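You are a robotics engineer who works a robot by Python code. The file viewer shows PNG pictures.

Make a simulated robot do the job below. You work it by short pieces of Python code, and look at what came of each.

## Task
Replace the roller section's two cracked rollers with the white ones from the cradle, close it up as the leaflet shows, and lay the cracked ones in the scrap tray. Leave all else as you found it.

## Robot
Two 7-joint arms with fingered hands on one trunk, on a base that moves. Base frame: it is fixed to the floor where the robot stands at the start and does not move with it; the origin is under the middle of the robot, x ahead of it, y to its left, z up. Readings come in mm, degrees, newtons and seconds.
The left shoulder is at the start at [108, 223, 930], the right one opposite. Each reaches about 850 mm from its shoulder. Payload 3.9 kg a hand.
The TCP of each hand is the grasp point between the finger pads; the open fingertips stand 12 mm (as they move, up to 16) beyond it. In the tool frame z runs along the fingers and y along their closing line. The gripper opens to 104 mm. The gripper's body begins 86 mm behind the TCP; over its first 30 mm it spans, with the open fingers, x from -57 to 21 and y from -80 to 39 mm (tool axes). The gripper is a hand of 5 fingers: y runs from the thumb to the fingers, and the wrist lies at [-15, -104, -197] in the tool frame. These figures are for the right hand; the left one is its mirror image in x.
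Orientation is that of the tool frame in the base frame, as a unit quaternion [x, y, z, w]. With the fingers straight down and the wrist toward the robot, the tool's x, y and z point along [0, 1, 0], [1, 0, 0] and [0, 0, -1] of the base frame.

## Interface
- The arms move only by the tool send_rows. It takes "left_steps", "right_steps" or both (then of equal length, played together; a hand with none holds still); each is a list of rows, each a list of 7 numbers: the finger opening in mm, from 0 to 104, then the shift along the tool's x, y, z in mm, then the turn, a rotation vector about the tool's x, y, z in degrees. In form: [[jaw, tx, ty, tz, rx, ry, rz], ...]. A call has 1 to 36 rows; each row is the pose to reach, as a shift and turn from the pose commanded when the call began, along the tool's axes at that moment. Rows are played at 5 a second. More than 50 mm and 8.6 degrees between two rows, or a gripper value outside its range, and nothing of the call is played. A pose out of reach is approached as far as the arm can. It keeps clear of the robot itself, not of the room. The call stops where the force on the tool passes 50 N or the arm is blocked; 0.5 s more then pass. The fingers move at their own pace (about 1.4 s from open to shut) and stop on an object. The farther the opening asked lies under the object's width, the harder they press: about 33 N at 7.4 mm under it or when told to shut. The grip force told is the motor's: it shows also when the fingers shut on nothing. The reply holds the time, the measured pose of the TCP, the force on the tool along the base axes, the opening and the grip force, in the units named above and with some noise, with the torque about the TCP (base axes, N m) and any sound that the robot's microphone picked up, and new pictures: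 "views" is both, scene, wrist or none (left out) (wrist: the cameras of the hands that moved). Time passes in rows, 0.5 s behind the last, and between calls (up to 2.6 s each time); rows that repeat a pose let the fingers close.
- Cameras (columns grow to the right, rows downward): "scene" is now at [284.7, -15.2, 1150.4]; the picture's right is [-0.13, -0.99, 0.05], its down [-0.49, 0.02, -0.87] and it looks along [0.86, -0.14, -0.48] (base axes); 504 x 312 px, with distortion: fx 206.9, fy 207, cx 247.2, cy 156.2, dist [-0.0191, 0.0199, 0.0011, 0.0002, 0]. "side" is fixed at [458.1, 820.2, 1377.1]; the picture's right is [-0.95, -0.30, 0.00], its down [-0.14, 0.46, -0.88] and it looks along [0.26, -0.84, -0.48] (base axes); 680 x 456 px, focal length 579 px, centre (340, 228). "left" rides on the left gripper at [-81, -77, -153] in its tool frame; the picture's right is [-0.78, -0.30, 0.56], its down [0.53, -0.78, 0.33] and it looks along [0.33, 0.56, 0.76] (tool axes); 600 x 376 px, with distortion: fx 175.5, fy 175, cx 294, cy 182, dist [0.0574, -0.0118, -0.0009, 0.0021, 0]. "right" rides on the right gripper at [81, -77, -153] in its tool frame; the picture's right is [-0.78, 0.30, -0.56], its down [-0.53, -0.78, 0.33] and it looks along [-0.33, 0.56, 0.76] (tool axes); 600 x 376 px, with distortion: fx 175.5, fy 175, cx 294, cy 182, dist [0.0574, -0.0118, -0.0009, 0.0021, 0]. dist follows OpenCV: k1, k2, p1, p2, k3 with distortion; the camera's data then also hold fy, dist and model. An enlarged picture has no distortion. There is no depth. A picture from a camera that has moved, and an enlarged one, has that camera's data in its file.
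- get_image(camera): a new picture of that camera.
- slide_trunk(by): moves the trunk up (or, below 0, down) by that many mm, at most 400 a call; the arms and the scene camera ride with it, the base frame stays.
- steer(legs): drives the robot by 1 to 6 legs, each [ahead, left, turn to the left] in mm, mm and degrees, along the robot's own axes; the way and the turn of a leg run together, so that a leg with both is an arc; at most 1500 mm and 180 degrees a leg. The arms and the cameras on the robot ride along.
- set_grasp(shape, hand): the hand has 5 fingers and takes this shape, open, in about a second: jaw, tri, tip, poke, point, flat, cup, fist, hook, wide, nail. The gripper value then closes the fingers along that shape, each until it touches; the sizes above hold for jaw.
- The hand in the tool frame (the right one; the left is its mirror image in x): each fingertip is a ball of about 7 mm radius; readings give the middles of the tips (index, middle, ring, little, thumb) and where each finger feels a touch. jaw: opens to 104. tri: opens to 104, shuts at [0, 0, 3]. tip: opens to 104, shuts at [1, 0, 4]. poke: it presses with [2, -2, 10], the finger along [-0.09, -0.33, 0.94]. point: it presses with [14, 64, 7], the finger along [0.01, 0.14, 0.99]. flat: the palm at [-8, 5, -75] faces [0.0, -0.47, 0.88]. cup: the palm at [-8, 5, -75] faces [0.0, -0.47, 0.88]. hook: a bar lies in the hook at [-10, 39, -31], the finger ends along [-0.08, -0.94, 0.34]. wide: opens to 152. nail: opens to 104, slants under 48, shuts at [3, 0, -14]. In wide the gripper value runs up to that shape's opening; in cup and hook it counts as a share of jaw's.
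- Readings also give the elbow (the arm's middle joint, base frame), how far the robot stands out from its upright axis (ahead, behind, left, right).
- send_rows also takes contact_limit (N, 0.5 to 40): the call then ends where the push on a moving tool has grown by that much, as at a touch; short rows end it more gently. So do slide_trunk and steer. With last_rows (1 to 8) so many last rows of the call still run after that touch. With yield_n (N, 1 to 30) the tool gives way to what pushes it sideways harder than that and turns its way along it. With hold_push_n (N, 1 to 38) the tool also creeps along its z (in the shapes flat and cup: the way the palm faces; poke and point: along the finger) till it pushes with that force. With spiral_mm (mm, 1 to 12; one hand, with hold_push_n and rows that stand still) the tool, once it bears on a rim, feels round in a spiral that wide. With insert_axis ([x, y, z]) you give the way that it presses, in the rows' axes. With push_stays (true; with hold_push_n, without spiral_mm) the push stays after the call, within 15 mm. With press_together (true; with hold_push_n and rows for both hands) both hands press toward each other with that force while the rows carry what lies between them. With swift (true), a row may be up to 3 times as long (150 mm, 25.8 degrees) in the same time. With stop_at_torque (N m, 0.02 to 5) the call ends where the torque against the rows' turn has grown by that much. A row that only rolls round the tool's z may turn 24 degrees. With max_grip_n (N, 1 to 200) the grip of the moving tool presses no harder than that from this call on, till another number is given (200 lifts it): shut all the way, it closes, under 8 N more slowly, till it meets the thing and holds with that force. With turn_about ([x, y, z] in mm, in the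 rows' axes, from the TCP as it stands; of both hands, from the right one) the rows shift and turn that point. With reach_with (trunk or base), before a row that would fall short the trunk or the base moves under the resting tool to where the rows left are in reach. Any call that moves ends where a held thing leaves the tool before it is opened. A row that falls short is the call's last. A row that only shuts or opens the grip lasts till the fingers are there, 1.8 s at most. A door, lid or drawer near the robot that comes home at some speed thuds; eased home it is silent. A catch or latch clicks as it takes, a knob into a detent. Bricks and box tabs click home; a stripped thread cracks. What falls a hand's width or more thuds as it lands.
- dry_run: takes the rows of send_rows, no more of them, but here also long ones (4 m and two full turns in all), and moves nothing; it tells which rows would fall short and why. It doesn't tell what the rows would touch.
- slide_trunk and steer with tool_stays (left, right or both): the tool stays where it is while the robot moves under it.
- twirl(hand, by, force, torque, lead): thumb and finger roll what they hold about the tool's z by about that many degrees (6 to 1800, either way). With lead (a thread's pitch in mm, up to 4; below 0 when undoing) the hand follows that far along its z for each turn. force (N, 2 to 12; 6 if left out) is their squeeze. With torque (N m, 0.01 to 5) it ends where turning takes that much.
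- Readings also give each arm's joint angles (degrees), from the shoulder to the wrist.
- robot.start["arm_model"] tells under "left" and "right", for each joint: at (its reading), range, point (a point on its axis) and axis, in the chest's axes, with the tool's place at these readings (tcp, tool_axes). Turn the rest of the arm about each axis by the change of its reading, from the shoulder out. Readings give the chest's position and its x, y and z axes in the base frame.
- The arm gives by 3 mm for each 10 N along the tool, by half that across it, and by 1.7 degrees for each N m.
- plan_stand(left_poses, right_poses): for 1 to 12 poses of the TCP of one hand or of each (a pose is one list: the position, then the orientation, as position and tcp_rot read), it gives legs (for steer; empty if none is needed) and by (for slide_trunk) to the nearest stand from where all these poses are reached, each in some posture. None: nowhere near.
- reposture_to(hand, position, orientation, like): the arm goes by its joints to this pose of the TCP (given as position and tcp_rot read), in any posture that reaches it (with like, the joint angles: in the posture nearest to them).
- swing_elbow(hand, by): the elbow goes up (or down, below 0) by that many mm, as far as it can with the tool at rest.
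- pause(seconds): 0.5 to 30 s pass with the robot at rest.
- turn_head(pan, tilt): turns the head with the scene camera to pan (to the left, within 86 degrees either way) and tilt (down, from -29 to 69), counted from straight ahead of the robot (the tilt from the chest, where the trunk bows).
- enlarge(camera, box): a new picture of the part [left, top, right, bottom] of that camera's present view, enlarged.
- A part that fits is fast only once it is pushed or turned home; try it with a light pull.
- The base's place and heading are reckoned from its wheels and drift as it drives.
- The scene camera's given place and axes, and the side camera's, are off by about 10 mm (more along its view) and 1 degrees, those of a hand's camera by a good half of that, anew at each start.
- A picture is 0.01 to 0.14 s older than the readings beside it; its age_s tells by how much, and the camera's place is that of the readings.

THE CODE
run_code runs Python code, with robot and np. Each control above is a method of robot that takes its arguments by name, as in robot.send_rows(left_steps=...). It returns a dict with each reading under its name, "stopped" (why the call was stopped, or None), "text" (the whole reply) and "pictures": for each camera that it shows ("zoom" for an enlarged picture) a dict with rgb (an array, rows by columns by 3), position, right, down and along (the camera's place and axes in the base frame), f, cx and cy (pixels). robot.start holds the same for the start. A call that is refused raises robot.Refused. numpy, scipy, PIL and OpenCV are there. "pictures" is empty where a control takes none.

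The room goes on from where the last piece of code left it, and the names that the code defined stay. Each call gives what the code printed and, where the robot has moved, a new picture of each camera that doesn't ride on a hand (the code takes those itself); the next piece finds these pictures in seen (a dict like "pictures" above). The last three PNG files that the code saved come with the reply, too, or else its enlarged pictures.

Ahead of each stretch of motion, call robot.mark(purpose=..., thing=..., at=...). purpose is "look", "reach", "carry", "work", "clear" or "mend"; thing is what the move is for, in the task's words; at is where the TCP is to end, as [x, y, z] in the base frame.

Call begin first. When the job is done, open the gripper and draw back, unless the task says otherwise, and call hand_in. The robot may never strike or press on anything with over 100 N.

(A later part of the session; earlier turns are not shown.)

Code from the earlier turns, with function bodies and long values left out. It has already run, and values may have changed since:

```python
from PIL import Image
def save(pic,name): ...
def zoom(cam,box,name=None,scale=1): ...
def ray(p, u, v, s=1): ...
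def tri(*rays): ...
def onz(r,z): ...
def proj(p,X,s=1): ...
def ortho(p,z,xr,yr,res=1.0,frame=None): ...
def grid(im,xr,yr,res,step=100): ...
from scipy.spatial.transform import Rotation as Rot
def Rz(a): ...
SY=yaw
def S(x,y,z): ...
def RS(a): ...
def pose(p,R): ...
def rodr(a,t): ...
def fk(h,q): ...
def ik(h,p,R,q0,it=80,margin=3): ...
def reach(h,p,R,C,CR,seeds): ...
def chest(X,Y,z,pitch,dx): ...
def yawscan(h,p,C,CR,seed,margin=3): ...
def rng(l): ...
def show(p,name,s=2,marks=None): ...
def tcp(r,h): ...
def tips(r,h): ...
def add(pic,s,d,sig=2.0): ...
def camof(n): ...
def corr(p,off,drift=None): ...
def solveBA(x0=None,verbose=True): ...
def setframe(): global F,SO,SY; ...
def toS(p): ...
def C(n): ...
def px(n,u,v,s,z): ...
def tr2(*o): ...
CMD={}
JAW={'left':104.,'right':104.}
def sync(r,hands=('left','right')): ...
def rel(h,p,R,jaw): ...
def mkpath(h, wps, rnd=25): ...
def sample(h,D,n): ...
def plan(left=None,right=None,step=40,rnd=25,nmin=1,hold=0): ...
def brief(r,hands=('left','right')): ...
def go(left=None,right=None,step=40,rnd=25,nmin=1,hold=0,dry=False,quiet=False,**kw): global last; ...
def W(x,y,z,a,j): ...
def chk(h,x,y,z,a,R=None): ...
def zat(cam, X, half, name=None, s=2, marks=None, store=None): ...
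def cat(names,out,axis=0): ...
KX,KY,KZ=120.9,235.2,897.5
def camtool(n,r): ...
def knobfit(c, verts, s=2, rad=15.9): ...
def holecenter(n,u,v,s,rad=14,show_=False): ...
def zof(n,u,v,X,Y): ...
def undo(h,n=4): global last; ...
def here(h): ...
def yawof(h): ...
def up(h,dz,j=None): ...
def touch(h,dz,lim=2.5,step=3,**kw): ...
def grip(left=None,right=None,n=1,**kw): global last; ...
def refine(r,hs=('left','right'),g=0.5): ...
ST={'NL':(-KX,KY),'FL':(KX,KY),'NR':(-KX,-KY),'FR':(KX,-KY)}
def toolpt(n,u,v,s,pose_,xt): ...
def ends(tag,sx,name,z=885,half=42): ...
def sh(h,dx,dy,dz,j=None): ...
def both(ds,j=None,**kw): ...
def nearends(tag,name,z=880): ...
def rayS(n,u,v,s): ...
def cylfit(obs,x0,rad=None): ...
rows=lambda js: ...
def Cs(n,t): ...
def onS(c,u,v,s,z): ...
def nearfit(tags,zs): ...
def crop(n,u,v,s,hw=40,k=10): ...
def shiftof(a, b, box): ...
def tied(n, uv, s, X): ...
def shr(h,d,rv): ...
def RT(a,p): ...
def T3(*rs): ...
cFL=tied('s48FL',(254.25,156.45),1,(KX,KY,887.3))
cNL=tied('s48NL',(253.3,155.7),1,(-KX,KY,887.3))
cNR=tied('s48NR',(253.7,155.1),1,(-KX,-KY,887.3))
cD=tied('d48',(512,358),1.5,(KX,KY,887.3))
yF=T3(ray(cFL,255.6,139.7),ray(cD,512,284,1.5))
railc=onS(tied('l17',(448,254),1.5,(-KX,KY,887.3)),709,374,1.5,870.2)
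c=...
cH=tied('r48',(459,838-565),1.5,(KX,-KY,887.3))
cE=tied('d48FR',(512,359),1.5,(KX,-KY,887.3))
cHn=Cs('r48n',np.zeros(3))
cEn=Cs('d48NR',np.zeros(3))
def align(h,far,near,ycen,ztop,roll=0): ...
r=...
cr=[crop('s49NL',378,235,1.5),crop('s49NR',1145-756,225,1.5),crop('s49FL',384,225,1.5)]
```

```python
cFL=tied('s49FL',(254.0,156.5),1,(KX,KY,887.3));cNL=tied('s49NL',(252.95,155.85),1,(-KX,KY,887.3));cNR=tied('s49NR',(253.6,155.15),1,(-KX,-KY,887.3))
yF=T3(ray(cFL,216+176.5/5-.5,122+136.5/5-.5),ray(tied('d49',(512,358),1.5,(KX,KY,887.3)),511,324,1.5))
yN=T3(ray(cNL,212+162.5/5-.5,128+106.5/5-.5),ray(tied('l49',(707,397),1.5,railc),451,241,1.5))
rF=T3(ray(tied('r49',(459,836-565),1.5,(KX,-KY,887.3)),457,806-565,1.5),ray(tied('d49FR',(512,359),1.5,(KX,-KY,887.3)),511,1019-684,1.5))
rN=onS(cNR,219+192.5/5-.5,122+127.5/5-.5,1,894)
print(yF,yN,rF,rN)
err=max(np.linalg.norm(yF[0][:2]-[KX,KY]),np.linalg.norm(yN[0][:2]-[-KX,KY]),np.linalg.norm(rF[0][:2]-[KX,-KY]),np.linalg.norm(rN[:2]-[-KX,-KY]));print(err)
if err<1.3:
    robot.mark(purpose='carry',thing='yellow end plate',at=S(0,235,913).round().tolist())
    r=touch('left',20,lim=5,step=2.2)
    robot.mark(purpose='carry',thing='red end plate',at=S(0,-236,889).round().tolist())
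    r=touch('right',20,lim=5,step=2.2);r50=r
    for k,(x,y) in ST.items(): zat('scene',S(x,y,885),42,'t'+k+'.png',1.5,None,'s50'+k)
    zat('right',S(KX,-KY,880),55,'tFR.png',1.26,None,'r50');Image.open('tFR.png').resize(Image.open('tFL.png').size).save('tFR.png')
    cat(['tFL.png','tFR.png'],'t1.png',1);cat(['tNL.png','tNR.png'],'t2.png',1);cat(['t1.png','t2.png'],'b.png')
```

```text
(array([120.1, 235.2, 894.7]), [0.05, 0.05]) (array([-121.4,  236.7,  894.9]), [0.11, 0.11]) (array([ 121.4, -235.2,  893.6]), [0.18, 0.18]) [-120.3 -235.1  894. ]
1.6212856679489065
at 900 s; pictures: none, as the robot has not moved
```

```python
a=align('left',yF[0],yN[0],KY,893.5);b=align('right',rF[0],rN,-KY,893)
robot.mark(purpose='carry',thing='yellow end plate',at=S(0,235,913).round().tolist())
r=go([a,(a[0]-[0,0,19],a[1],0)],step=2.0,rnd=0,contact_limit=5)
robot.mark(purpose='carry',thing='red end plate',at=S(0,-236,889).round().tolist())
r=go(None,[b,(b[0]-[0,0,19],b[1],0)],step=2.0,rnd=0,contact_limit=5);r50=r
def four(tag,name):
    for k,(x,y) in ST.items(): zat('scene',S(x,y,885),42,'t'+k+'.png',1.5,None,'s'+tag+k)
    cat(['tFL.png','tFR.png'],'t1.png',1);cat(['tNL.png','tNR.png'],'t2.png',1);cat(['t1.png','t2.png'],name)
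four('50','b.png')
zat('right',S(KX,-KY,880),55,'t1.png',1.5,None,'r50');zat('left',S(-KX,KY,880),55,'t2.png',1.5,None,'l50');cat(['t2.png','t1.png'],'a.png')
```

```text
left turn [ 0.  -0.   0.4] shift [ 0.6 -0.8 -1.3]
right turn [ 0.  -0.1  0. ] shift [-0.6 -0.  -0.8]
STOPPED: stopped in row 13 (left hand): the force on the tool changed by as much as was asked; the commanded pose now lies on the row's line, as far along as the tool got
left S [ -1. 235. 914.] rpy [ -1.5 -10.8 -88.8] cmd-meas [0. 0. 0.] F [ 0.3 -0.6 -0.7] T [0.01, 0.0, 0.03] w 10.0 g 20.0
    left_touch: [[-8.0, 6.3, 2.9], [9.9, 6.5, 3.1], -, -, [0.8, -10.5, 3.0]]
    right_touch: [[8.9, 7.1, 4.3], [-9.5, 6.8, 4.3], -, -, [-1.4, -9.3, 3.4]]
    left joints allow a turn about the tool's z of: [110.0, -220.0]
    stopped in row 13 (left hand): the force on the tool changed by as much as was asked; the commanded pose now lies on the row's line, as far along as the tool got
STOPPED: stopped in row 11 (right hand): the force on the tool changed by as much as was asked; the commanded pose now lies on the row's line, as far along as the tool got
right S [  -0.7 -236.3  891.1] rpy [  0.3   0.  -90.7] cmd-meas [0. 0. 0.] F [ 0.7 -0.8  0.1] T [-0.02, -0.0, 0.03] w 7.5 g 19.5
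    left_touch: [[-8.1, 5.6, 3.3], [9.8, 7.4, 3.2], -, -, [1.0, -10.5, 3.5]]
    right_touch: [[9.0, 7.3, 4.6], [-8.7, 6.7, 4.3], -, -, [0.1, -9.3, 2.9]]
    right joints allow a turn about the tool's z of: [220.0, -120.0]
    stopped in row 11 (right hand): the force on the tool changed by as much as was asked; the commanded pose now lies on the row's line, as far along as the tool got
at 906 s; pictures: scene, side, b.png, a.png
```

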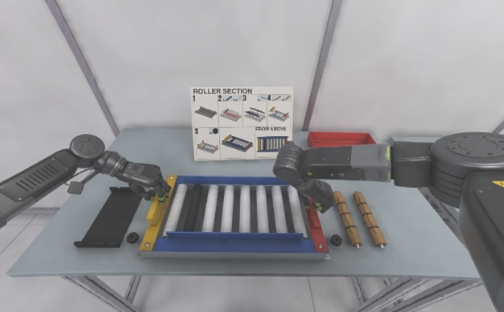

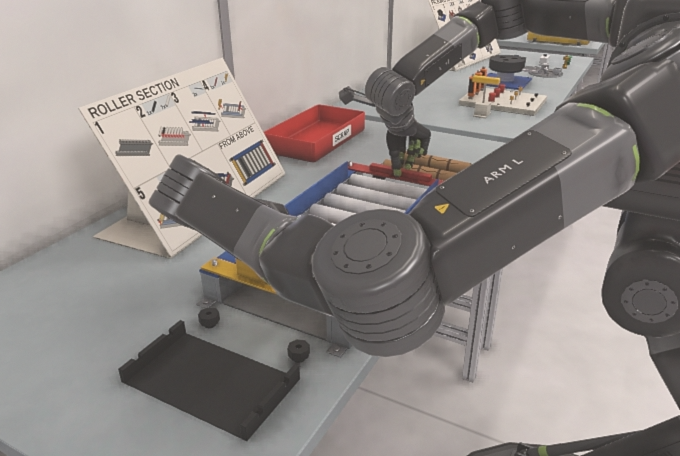

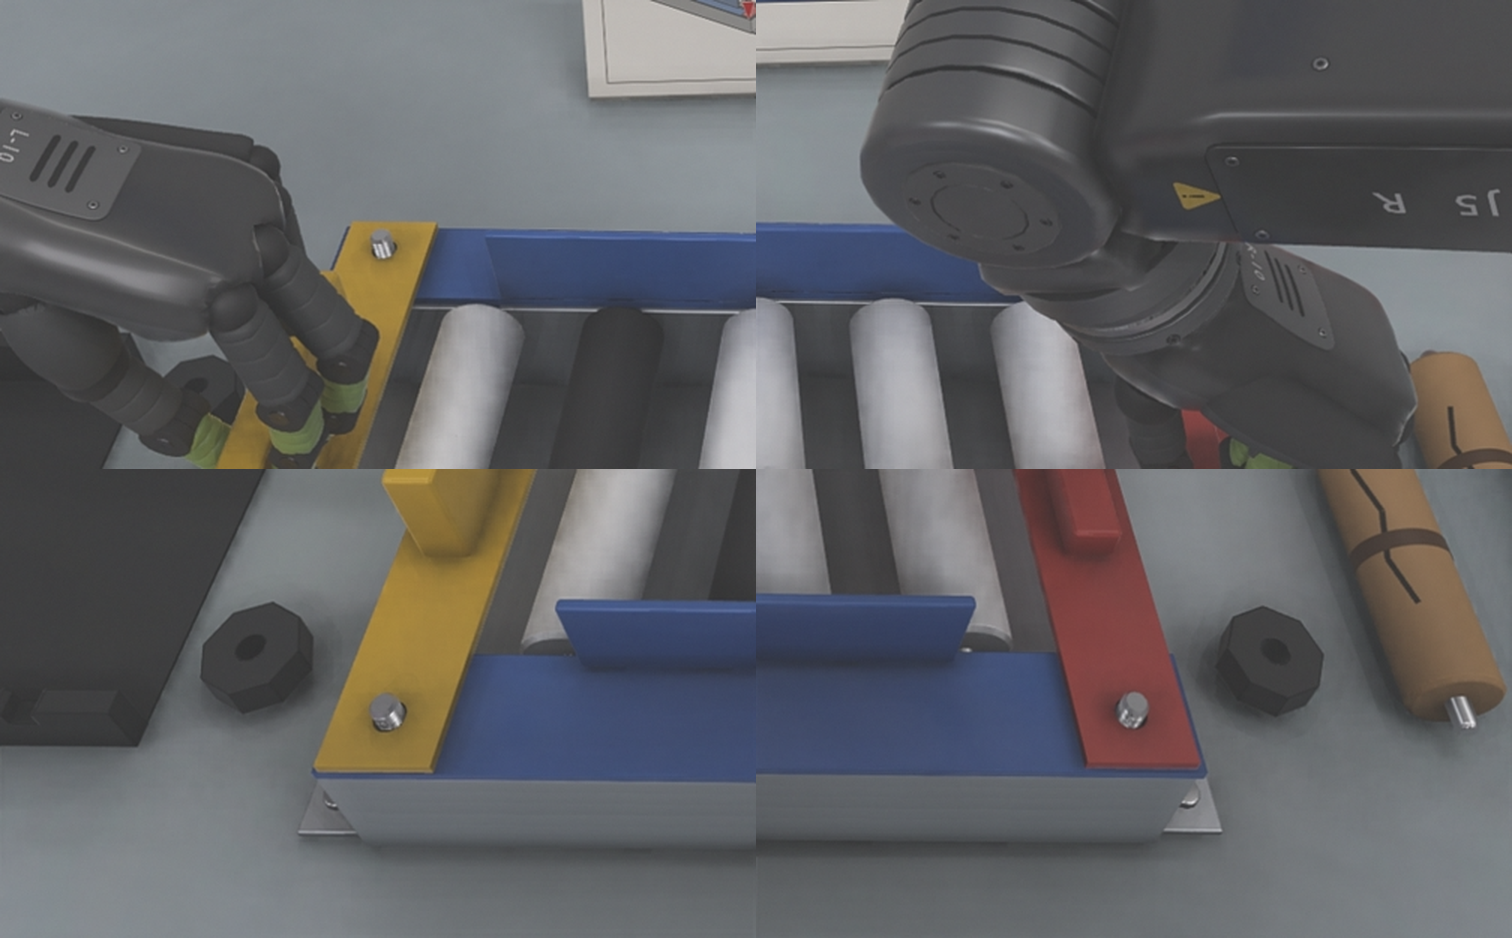

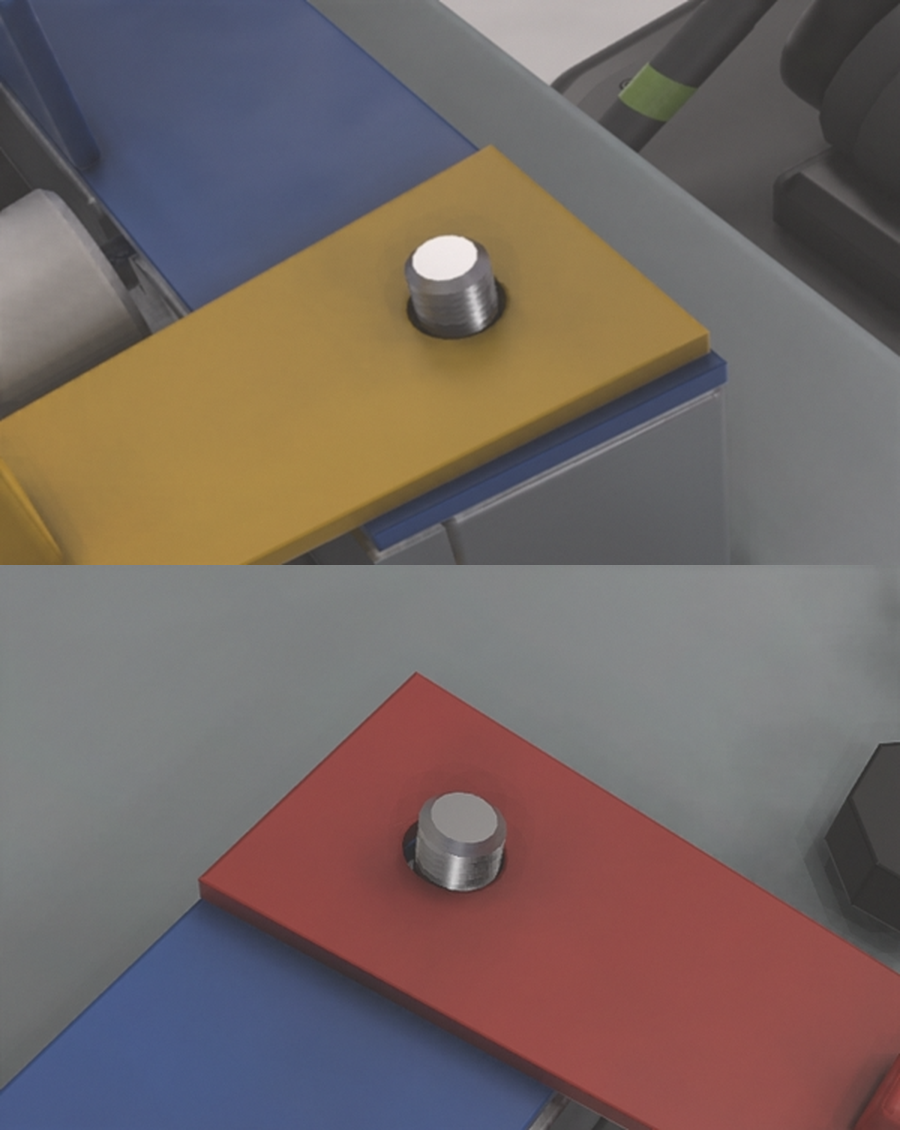

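```python
robot.mark(purpose='clear',thing='yellow and red end plates',at=S(0,235,950).round().tolist())
r=grip(32,28);refine(r,g=.5)
robot.mark(purpose='reach',thing='far knobs',at=S(80,304,839).round().tolist())
Lw=[up('left',38),W(50,290,955,-55,44),W(80,304,930,-22.5,60),W(80,304,890,-22.5,70)]
Rw=[up('right',38),W(45,-280,935,-50,44),W(81,-305,915,0,60),W(81,-305,890,0,70)]
d=go(Lw,Rw,dry=True,rnd=12)
if 'every row' in d['text']:
    r=go(Lw,Rw,rnd=12);refine(r,g=.3)
    robot.set_grasp(shape='tip',hand='left');r=robot.set_grasp(shape='tip',hand='right');last=r;JAW.update(left=104,right=104);refine(r,g=.2);r51=r
    zat('left',S(80,304,843),50,'a.png',2,[S(80,304,843)],'l51');zat('right',S(81,-305,843),50,'b.png',2,[S(81,-305,843)],'r51')
```

```text
left S [ -1.3 235.2 914.2] rpy [ -1.5 -10.8 -88.7] cmd-meas [ 0.2 -0.2 -0.2] F [ 0.1  0.8 -0.2] T [-0.05, 0.0, 0.02] w 32.0 g 0.1
right S [  -0.8 -236.5  891.1] rpy [  0.3   0.2 -90.9] cmd-meas [0.2 0.2 0. ] F [-0.6  0.6 -0.2] T [0.01, 0.01, 0.01] w 26.1 g 0.0
    left_mean force: [-0.05, 0.07, -0.31]
    right_mean force: [0.17, 0.05, 0.04]
    left joints allow a turn about the tool's z of: [110.0, -220.0]
    right joints allow a turn about the tool's z of: [220.0, -120.0]
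17 rows: every row is in reach
left fingertips at the last pose, as now bent (base frame): [[871.0, 188.0, 886.0], [881.0, 203.0, 886.0], [865.0, 233.0, 946.0], [870.0, 243.0, 954.0], [837.0, 222.0, 887.0]]
right fingertips at the last pose, as now bent (base frame): [[763.0, -384.0, 884.0], [759.0, -401.0, 885.0], [728.0, -411.0, 945.0], [725.0, -423.0, 952.0], [719.0, -384.0, 886.0]]
left S [ 81.5 302.2 891. ] rpy [ -0.4   0.1 -22.5] cmd-meas [-1.5  1.8 -1. ] F [ 0.2 -0.4 -0.2] T [0.03, -0.0, -0.02] w 69.0 g 0.0
right S [  82.2 -304.7  890.6] rpy [-0.1 -0.2  0.2] cmd-meas [-1.2 -0.3 -0.6] F [-0.1 -0.1 -1.2] T [-0.01, -0.02, -0.02] w 72.2 g 0.0
    left joints allow a turn about the tool's z of: [90.0, -170.0]
    right joints allow a turn about the tool's z of: [150.0, -20.0]
at 916 s; pictures: scene, side, a.png, b.png
```

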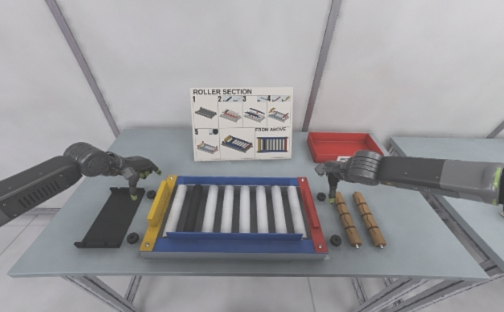

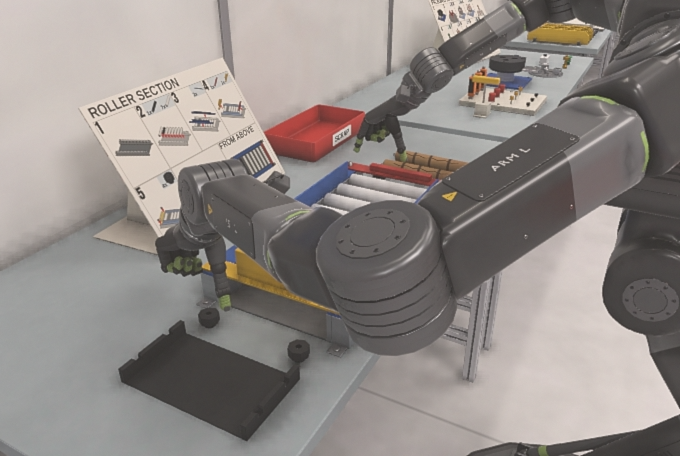

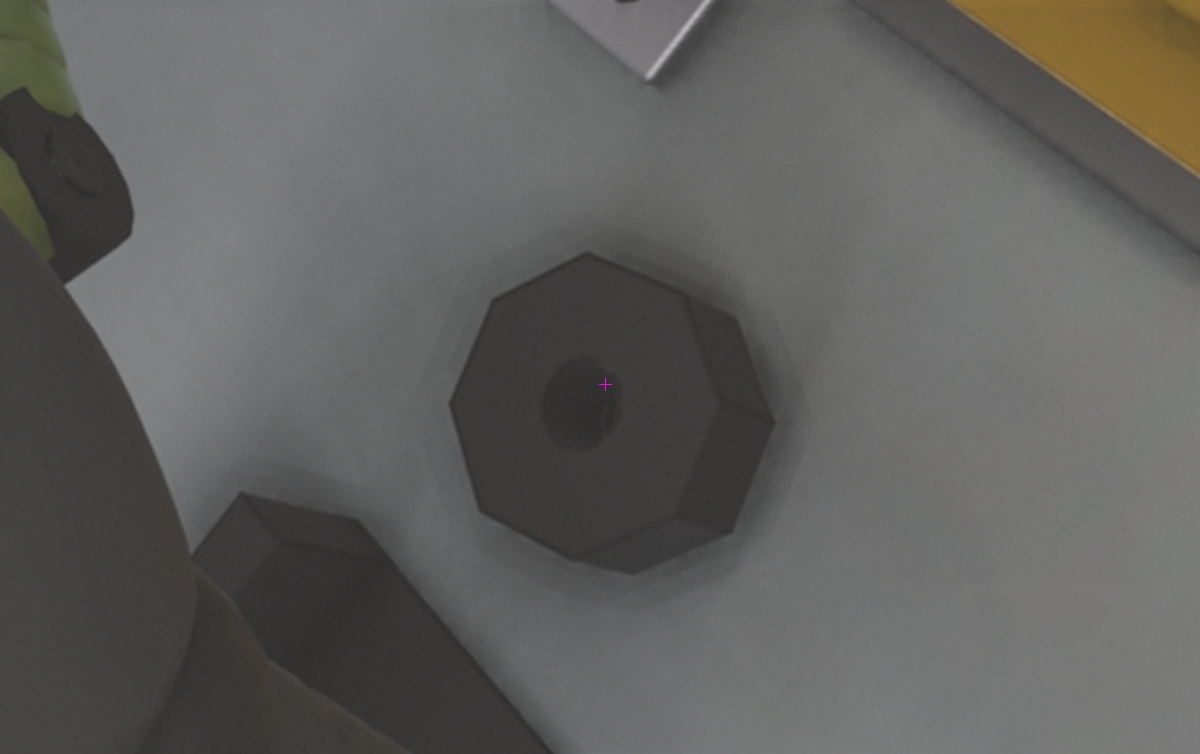

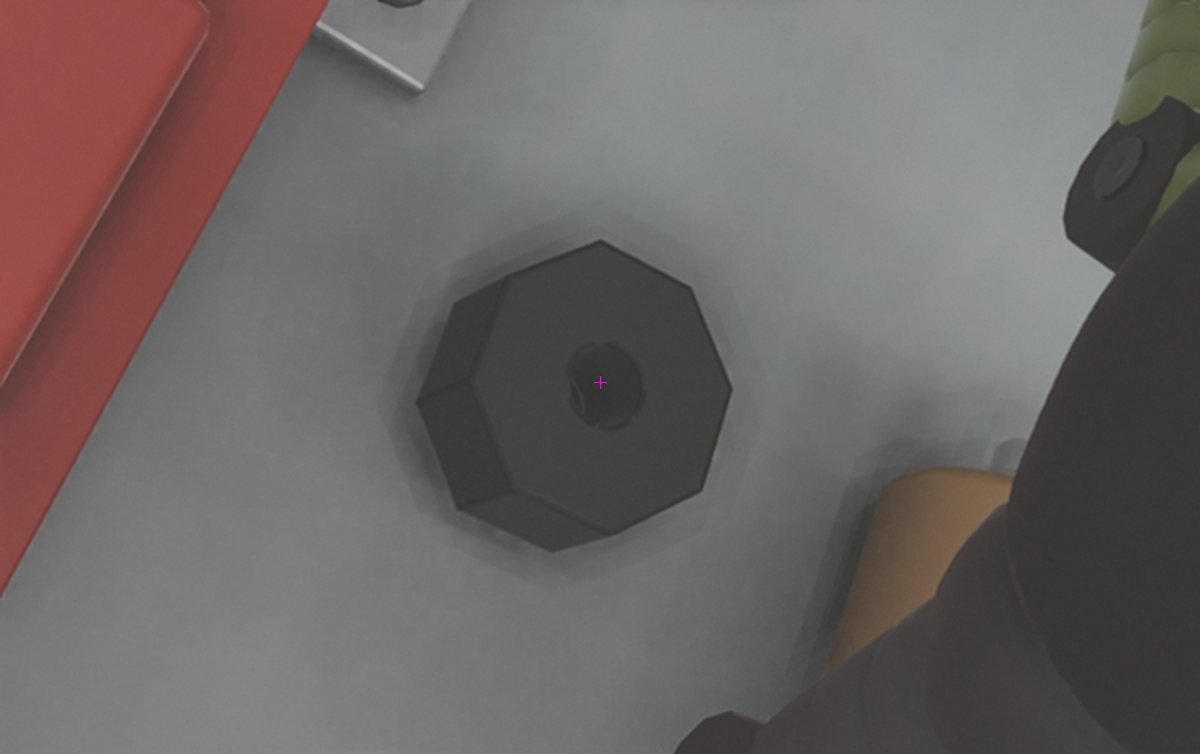

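```python
def knobtarget(h,n,r,verts,hole,ztop=843):
    c=camtool(n,r);x,cost=knobfit(c,verts,rad=15.75)
    zt=(tcp(r,h)[0][2]+CMD[h][0][2])/2-ztop
    q=onz(ray(c,*hole,2),(zt+x[2])/2)
    ang=(x[3]-22.5+22.5)%45-22.5  # flats square to tool y when vertices lie at 22.5
    print(h,'fit',x,round(cost),'by height',zt,q,'turn',round(ang,1))
    p=CMD[h][0]+CMD[h][1]@np.array([q[0],q[1],q[2]+3.7])
    return p,CMD[h][1]@Rot.from_euler('z',ang,degrees=True).as_matrix()
pl,Rl=knobtarget('left','l51',r51,[(587,253),(682,294),(720,401),(679,515),(576,559),(481,511),(451,404),(493,300)],(582,403))
pr,Rr2=knobtarget('right','r51',r51,[(600,240),(691,287),(732,390),(702,490),(612,534),(512,488),(471,378),(510,275)],(605,385))
print(toS(pl),toS(pr))
```

```text
left fit [  3.7  -3.   46.1 116.7] 12 by height 47.65999999999997 [ 4.  -2.7 46.9] turn 4.2
right fit [-0.4 -1.3 46.4 63.9] 4 by height 47.37199999999996 [-0.5 -1.3 46.9] turn -3.6
[ 79.5 307.9 839.8] [  80.2 -305.5  839.7]
at 916 s; pictures: none, as the robot has not moved
```

```python
print(px('s45L',194,387,1.5,843),px('s45R',1312-756,388,1.5,843))
r=go([(pl+[0,0,25],Rl,52),(pl,Rl,42)],[(pr+[0,0,25],Rr2,52),(pr,Rr2,42)],step=9,rnd=5,contact_limit=4,hold=1)
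r52=r
zat('left',pl,50,'a.png',2,[CMD['left'][0]],'l52');zat('right',pr,50,'b.png',2,[CMD['right'][0]],'r52')
```

```text
[ 79.7 306.1 843. ] [  81.2 -304.   843. ]
left S [ 78.9 307.9 841. ] rpy [ -0.4   0.  -26.4] cmd-meas [ 0.7 -0.1 -1.2] F [-0.5  0.3 -0.1] T [-0.01, 0.01, 0.01] w 42.3 g 0.0
right S [  80.1 -307.6  839.3] rpy [ 0.1 -0.1  3.3] cmd-meas [0.1 2.2 0.4] F [-0.   0.7 -0.3] T [-0.02, -0.0, -0.02] w 41.7 g 0.0
    left joints allow a turn about the tool's z of: [70.0, -160.0]
    right joints allow a turn about the tool's z of: [140.0, -10.0]
at 921 s; pictures: scene, side, a.png, b.png
```

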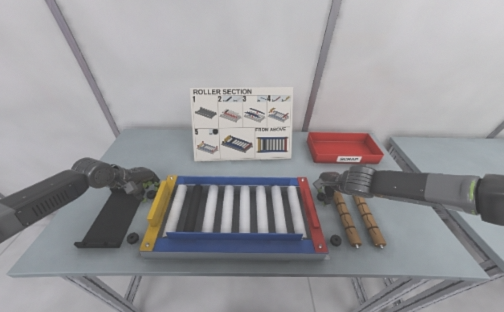

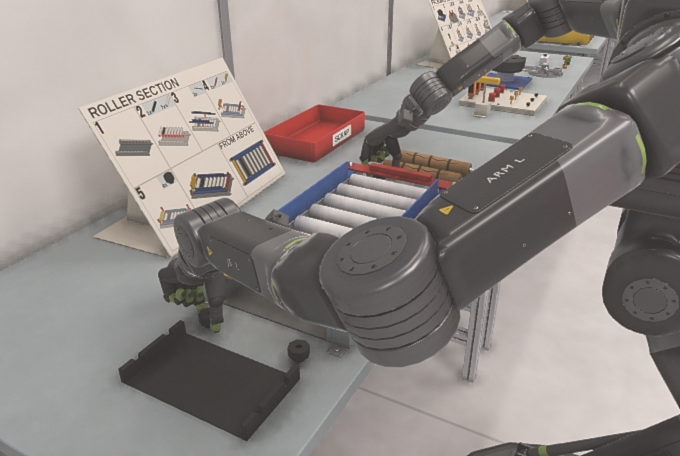

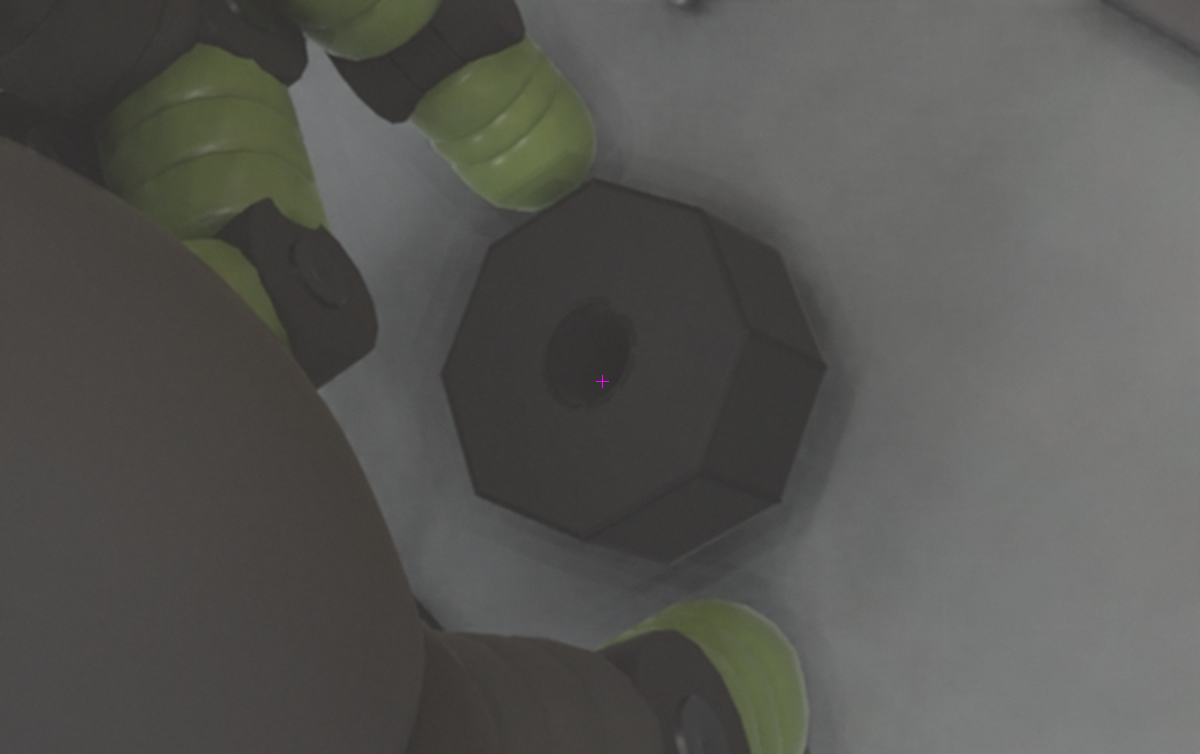

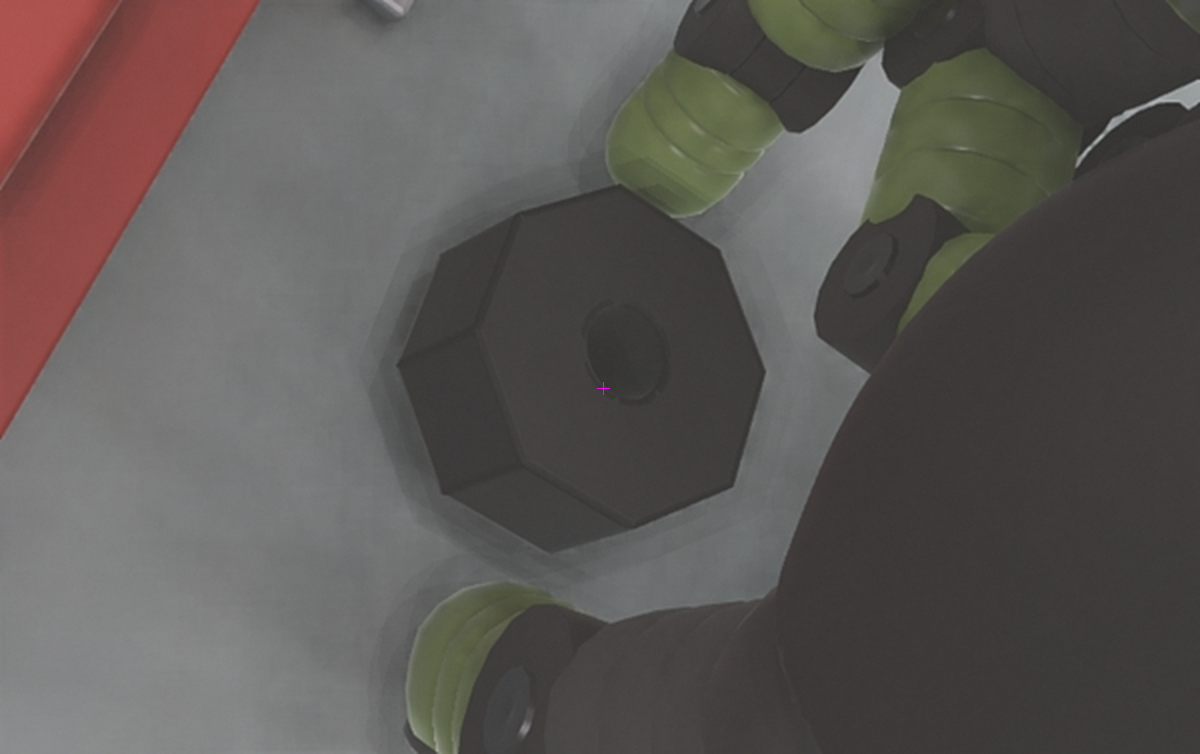

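```python
r=grip(0,0,n=2,max_grip_n=9);refine(r,g=.25)
robot.mark(purpose='carry',thing='far knobs',at=S(KX,KY,903).round().tolist())
Lw=[up('left',50),W(110,280,925,0,0),W(KX,KY,925,20,0),W(KX,KY,911,20,0)]
Rw=[up('right',50),W(110,-280,925,3,0),W(KX,-KY,925,3,0),W(KX,-KY,911,3,0)]
d=go(Lw,Rw,dry=True,rnd=10,step=28)
if 'every row' in d['text']:
    r=go(Lw,Rw,rnd=10,step=28,hold=1);r53=r
    zat('left',S(KX,KY,905),50,'t1.png',1.5,[S(KX,KY,887.3)],'l53');zat('right',S(KX,-KY,905),50,'t2.png',1.5,[S(KX,-KY,887.3)],'r53');cat(['t1.png','t2.png'],'a.png')
    zat('side',S(KX,KY,890),57,'t1.png',1.5,[S(KX,KY,887.3)],'d53');zat('side',S(KX,-KY,890),57,'t2.png',1.5,[S(KX,-KY,887.3)],'d53FR');cat(['t1.png','t2.png'],'b.png')
    ends('53',1,'c.png')
```

```text
left S [ 78.8 307.7 841.1] rpy [ -0.3  -0.  -26.4] cmd-meas [ 0.7  0.2 -1.3] F [-0.2  0.8 -0.2] T [-0.0, 0.02, -0.02] w 24.8 g 9.4
right S [  80.  -307.6  839.5] rpy [0.  0.  3.3] cmd-meas [0.3 2.1 0.2] F [0.8 0.2 0.3] T [-0.03, 0.01, -0.02] w 23.6 g 8.6
    left_mean force: [0.18, -0.18, 0.07]
    left_touch: [[0.7, 14.1, 4.2], -, -, -, [0.2, -16.5, 2.7]]
    right_mean force: [0.17, 0.0, 0.05]
    right_touch: [[-0.1, 12.5, 4.3], -, -, -, [0.7, -17.4, 3.0]]
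    left joints allow a turn about the tool's z of: [70.0, -160.0]
    right joints allow a turn about the tool's z of: [140.0, -10.0]
14 rows: every row is in reach
left fingertips at the last pose, as now bent (base frame): [[901.0, 137.0, 906.0], [878.0, 142.0, 964.0], [872.0, 157.0, 971.0], [869.0, 168.0, 977.0], [862.0, 131.0, 907.0]]
right fingertips at the last pose, as now bent (base frame): [[809.0, -329.0, 906.0], [788.0, -334.0, 964.0], [782.0, -351.0, 972.0], [780.0, -362.0, 978.0], [771.0, -324.0, 907.0]]
left S [121.1 233.1 910. ] rpy [ 0.   0.2 20.1] cmd-meas [-0.2  2.1  1. ] F [ 0.4  0.1 -0.3] T [-0.0, 0.02, 0.03] w 24.3 g 9.4
right S [ 122.1 -234.8  909.3] rpy [0.  0.  3.2] cmd-meas [-1.2 -0.4  1.7] F [-0.8  0.5 -0.6] T [0.02, 0.02, 0.02] w 24.2 g 8.8
    left_touch: [[0.6, 13.8, 3.8], -, -, -, [1.4, -15.7, 2.9]]
    right_touch: [[-0.8, 13.4, 3.8], -, -, -, [0.0, -17.3, 2.9]]
    left joints allow a turn about the tool's z of: [120.0, -100.0]
    right joints allow a turn about the tool's z of: [120.0, -20.0]
at 927 s; pictures: scene, side, a.png, b.png, c.png
```

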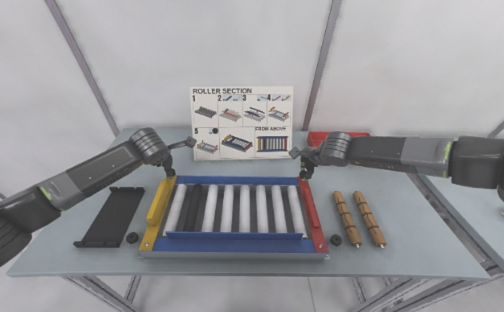

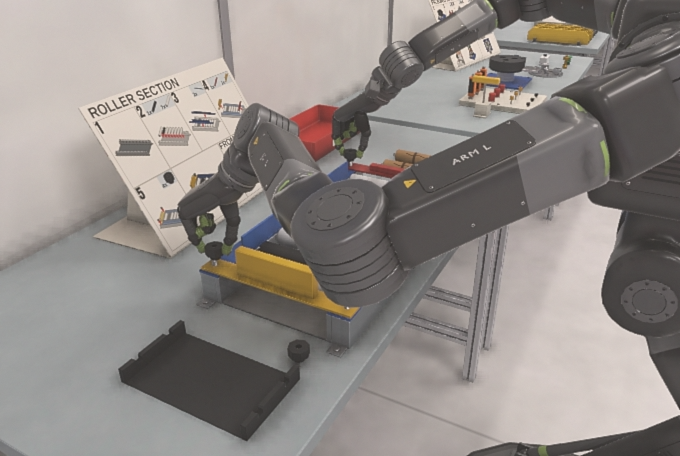

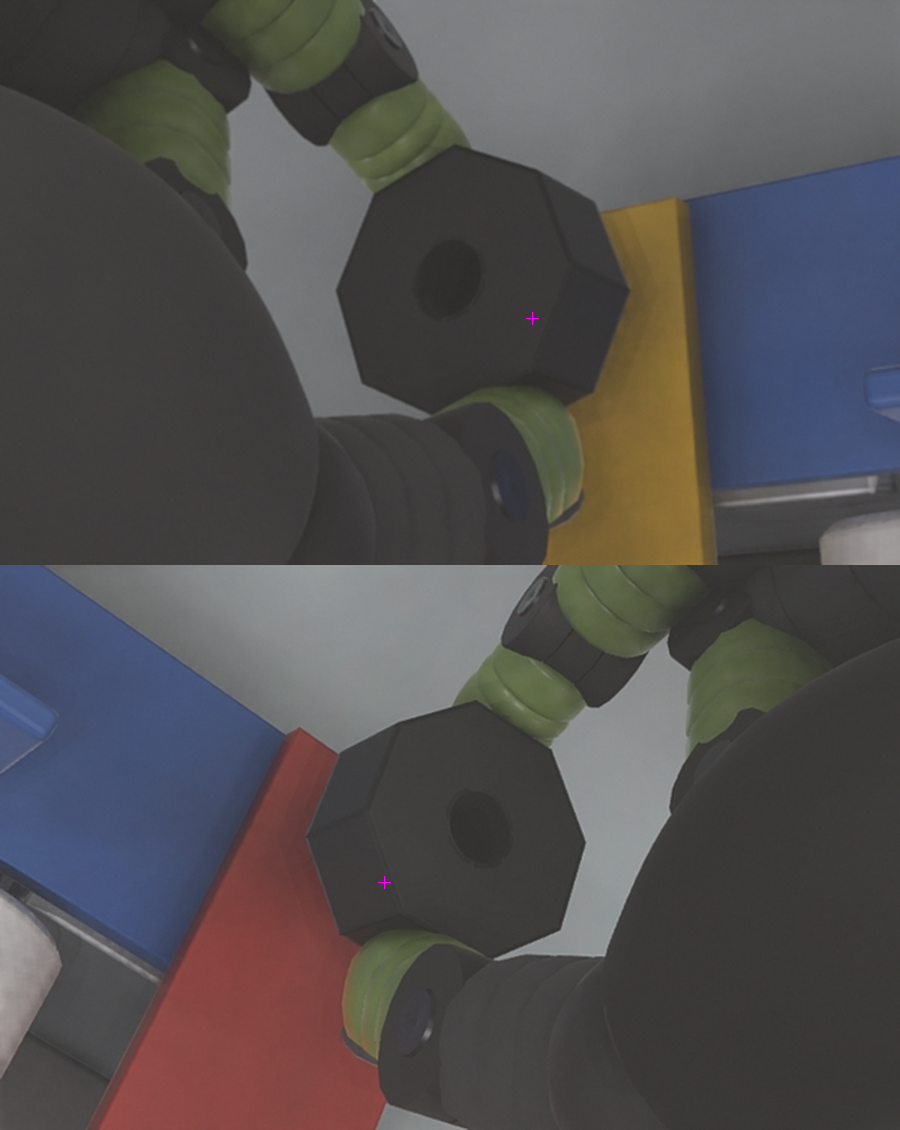

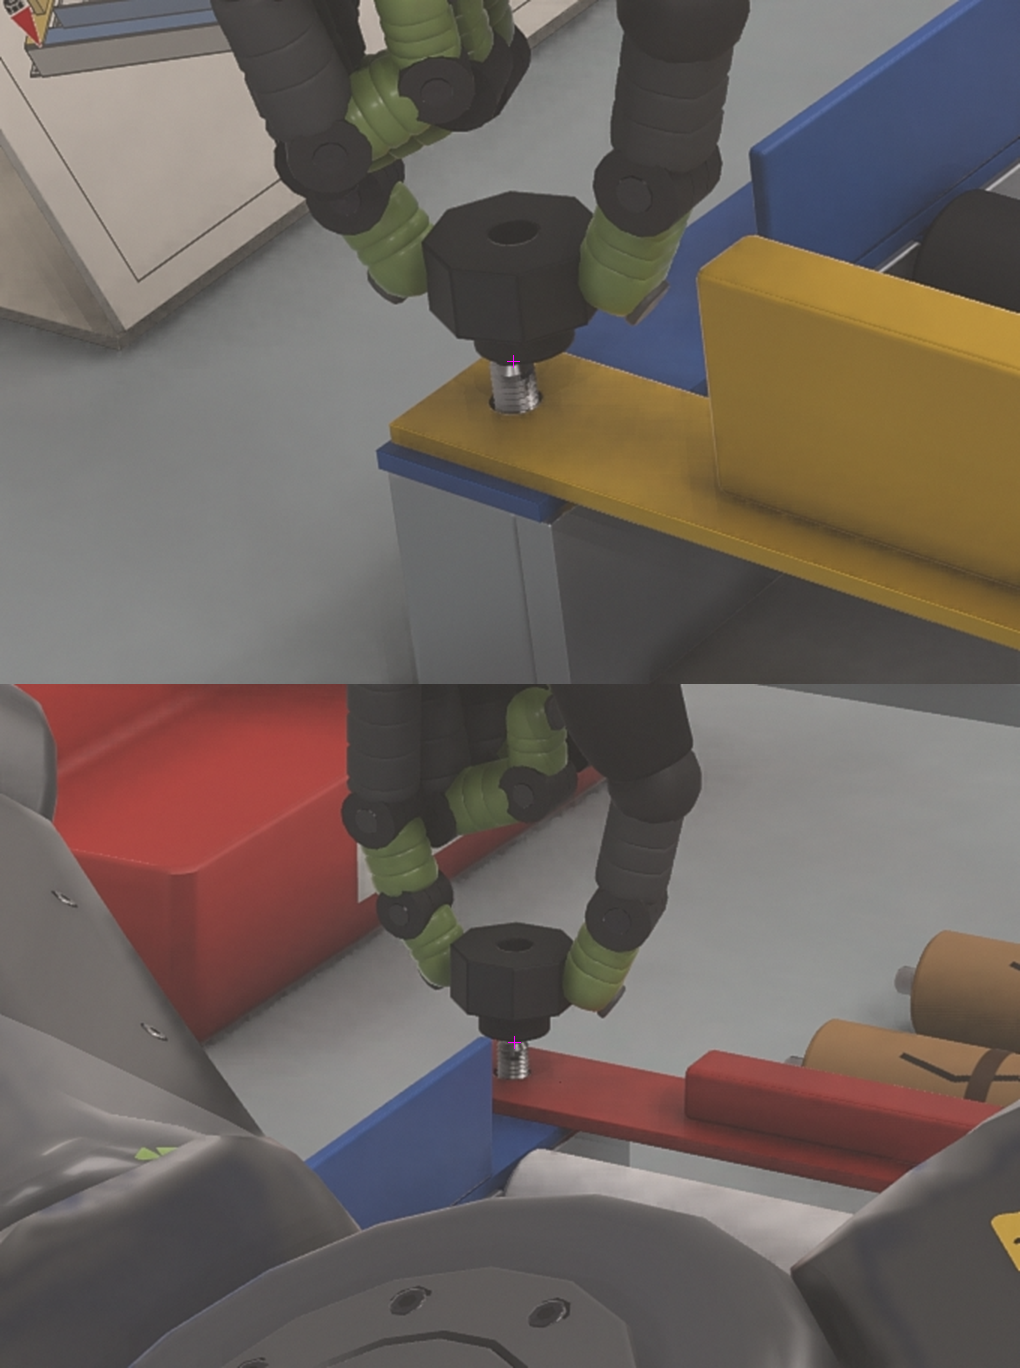

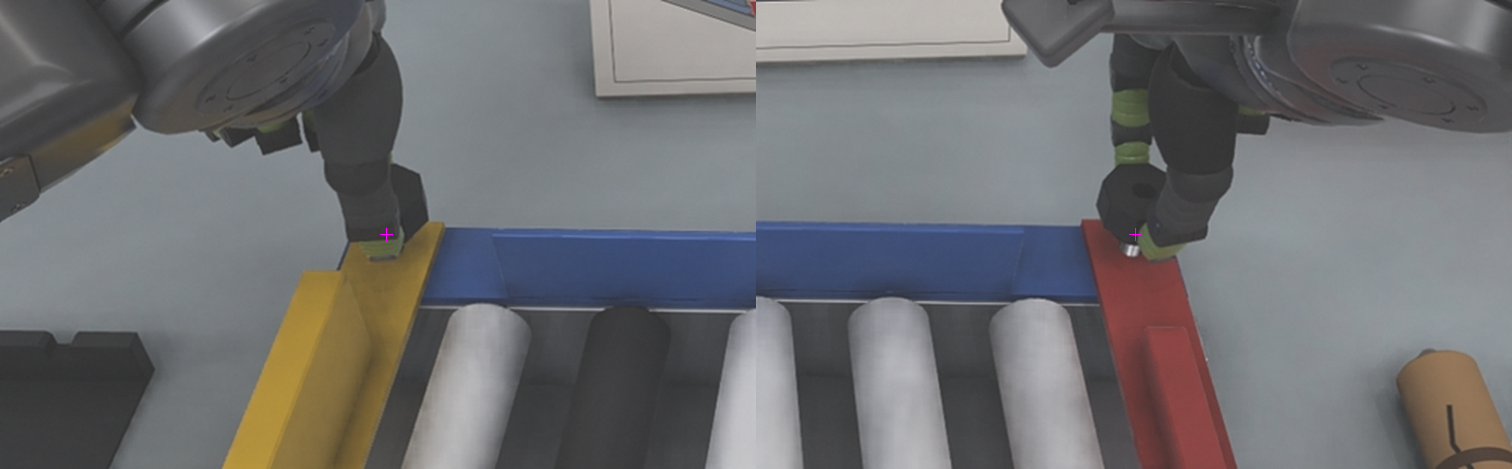

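```python
cD=tied('d53',(512,358),1.5,(KX,KY,887.3));cE=tied('d53FR',(512,359),1.5,(KX,-KY,887.3))
sL=np.array(shiftof('s45L','s53L',(290,195,450,250))[0])+[251.9,157.2];sR=np.array(shiftof('s21R','s53R',(60,195,200,250))[0])+[253.05,155.55];print(sL,sR)
cL=tied('s53L',sL,1,(KX,KY,887.3));cR=tied('s53R',sR,1,(KX,-KY,887.3))
print('R',T3(ray(cE,515,944-684,1.5),ray(cR,1143-756,191,1.5)),T3(ray(cE,515,944-684,1.5),ray(Cs('r53',np.zeros(3)),481,829-565,1.5)))
print('L',T3(ray(cD,513,232,1.5),ray(Cs('l53',np.zeros(3)),448,278,1.5)))
xl,c1=knobfit(camtool('l53',r53),[(455,145),(537,169),(568,259),(536,373),None,(361,382),(337,290),(372,193)],s=1.5,rad=15.75)
xr,c2=knobfit(camtool('r53',r53),[(476,701-565),(551,749-565),(585,844-565),(559,930-565),None,(400,913-565),(368,810-565),(398,722-565)],s=1.5,rad=15.75)
print(xl,c1,xr,c2)
for h,x in(('left',xl),('right',xr)): print(h,toS(CMD[h][0]+CMD[h][1]@x[:3]))
for z in(912,913,914,915): print(onS(cD,513,232,1.5,z),onS(cD,524,335,1.5,z-22.9))
im,o=crop('s53L',400,205,1.5,40,10);im2,o2=crop('s53R',1140-756,205,1.5,40,10);print(o,o2);Image.fromarray(np.clip(np.hstack([im,im2])*1.5,0,255).astype(np.uint8)).save('a.png')
```

```text
[258.2 155.9] [226.6  21.6]
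R (array([  92.9, -244.4,  884.3]), [40.61, 40.61]) (array([ 119. , -231.8,  915.3]), [0.54, 0.54])
L (array([120.1, 231.6, 911.9]), [0.06, 0.06])
[ -3.   -3.4  -5.7 113.7] 31.411185173286707 [ 2.7 -1.5 -4.7 67.4] 8.04811102990729
left [118.7 231.2 916.7]
right [ 119.3 -232.6  915.7]
[120.1 231.7 912. ] [122.  230.2 889.1]
[118.9 233.  913. ] [120.9 231.4 890.1]
[117.7 234.3 914. ] [119.7 232.6 891.1]
[116.5 235.6 915. ] [118.6 233.9 892.1]
(226, 108, 10) (216, 108, 10)
at 927 s; pictures: a.png
```

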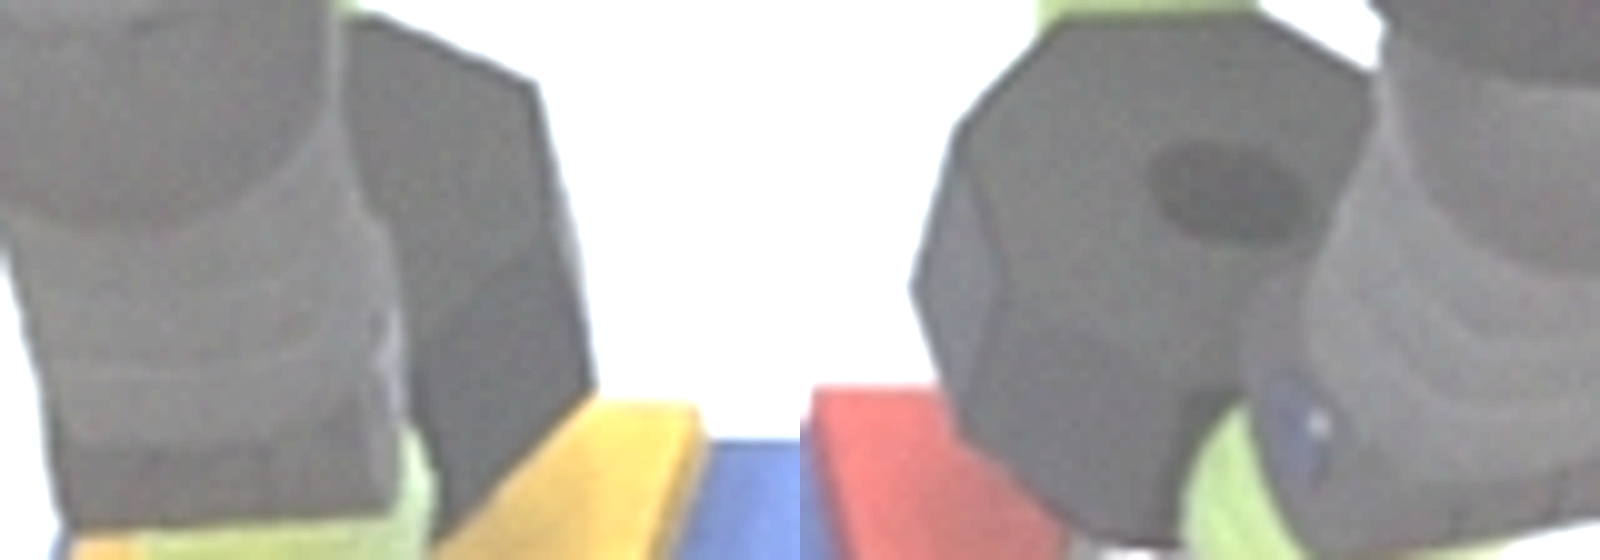

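```python
m=shiftof('s21R','s53R',(150,192,212,250));print(m);sR=np.array(m[0])+[253.05,155.55]
cR=tied('s53R',sR,1,(KX,-KY,887.3))
print('R',T3(ray(cE,515,944-684,1.5),ray(cR,216+(1228-800)/10-.45,108+19.3-.45)))
v,e=T3(ray(cL,226+53.05,108+7.75),ray(cD,513,192,1.5));print('L vertex',v,e,v-15.9*np.array([np.cos(np.radians(-47.5)),np.sin(np.radians(-47.5)),0]))
for z in(914,915,916): print(onS(cE,515,944-684,1.5,z),onS(cE,514.5,1031-684,1.5,z-22.9))
```

```text
([-3.3, -1.01], 0.9725287556648254)
R (array([ 119.4, -234.5,  913.6]), [0.54, 0.54])
L vertex [130.  220.  911.8] [0.31, 0.31] [119.2 231.8 911.8]
[ 119.8 -234.5  914. ] [ 119.7 -234.2  891.1]
[ 118.6 -232.2  915. ] [ 118.5 -232.   892.1]
[ 117.4 -229.9  916. ] [ 117.4 -229.8  893.1]
at 927 s; pictures: none, as the robot has not moved
```

```python
robot.mark(purpose='carry',thing='far knobs',at=S(KX,KY,904).round().tolist())
r=go([sh('left',1.4,3.3,0),sh('left',1.4,3.3,-10)],step=1.6,rnd=0,contact_limit=3)
r=go(None,[sh('right',1.3,-1.1,0),sh('right',1.3,-1.1,-12)],step=1.6,rnd=0,contact_limit=3);r54=r
zat('side',S(KX,KY,890),57,'t1.png',1.5,[S(KX,KY,906.1)],'d54');zat('side',S(KX,-KY,890),57,'t2.png',1.5,[S(KX,-KY,906.1)],'d54FR');cat(['t1.png','t2.png'],'b.png')
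zat('left',S(KX,KY,905),50,'t1.png',1.5,[S(KX,KY,906.1)],'l54');zat('right',S(KX,-KY,905),50,'t2.png',1.5,[S(KX,-KY,906.1)],'r54');cat(['t1.png','t2.png'],'a.png')
```

```text
STOPPED: stopped in row 10 (left hand): the force on the tool changed by as much as was asked; the commanded pose now lies on the row's line, as far along as the tool got
left S [122.1 236.1 902.1] rpy [ 0.   0.2 20.3] cmd-meas [0. 0. 0.] F [-1.   0.2  1.7] T [0.05, 0.02, 0.0] w 24.4 g 9.4
    left_touch: [[-0.1, 14.2, 4.2], -, -, -, [1.3, -15.5, 2.7]]
    right_touch: [[0.0, 12.7, 4.3], -, -, -, [-0.6, -16.9, 3.2]]
    left joints allow a turn about the tool's z of: [120.0, -100.0]
    stopped in row 10 (left hand): the force on the tool changed by as much as was asked; the commanded pose now lies on the row's line, as far along as the tool got
STOPPED: stopped in row 11 (right hand): the force on the tool changed by as much as was asked; the commanded pose now lies on the row's line, as far along as the tool got
right S [ 122.1 -236.   902. ] rpy [0.  0.  3.2] cmd-meas [0. 0. 0.] F [ 0.4 -0.6  0.7] T [-0.0, 0.02, -0.01] w 24.4 g 9.4
    left_touch: [[0.0, 13.7, 4.1], -, -, -, [-0.6, -15.7, 3.3]]
    right_touch: [[0.0, 12.9, 3.4], -, -, -, [0.3, -16.9, 2.9]]
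    right joints allow a turn about the tool's z of: [120.0, -20.0]
    stopped in row 11 (right hand): the force on the tool changed by as much as was asked; the commanded pose now lies on the row's line, as far along as the tool got
at 932 s; pictures: scene, side, b.png, a.png
```

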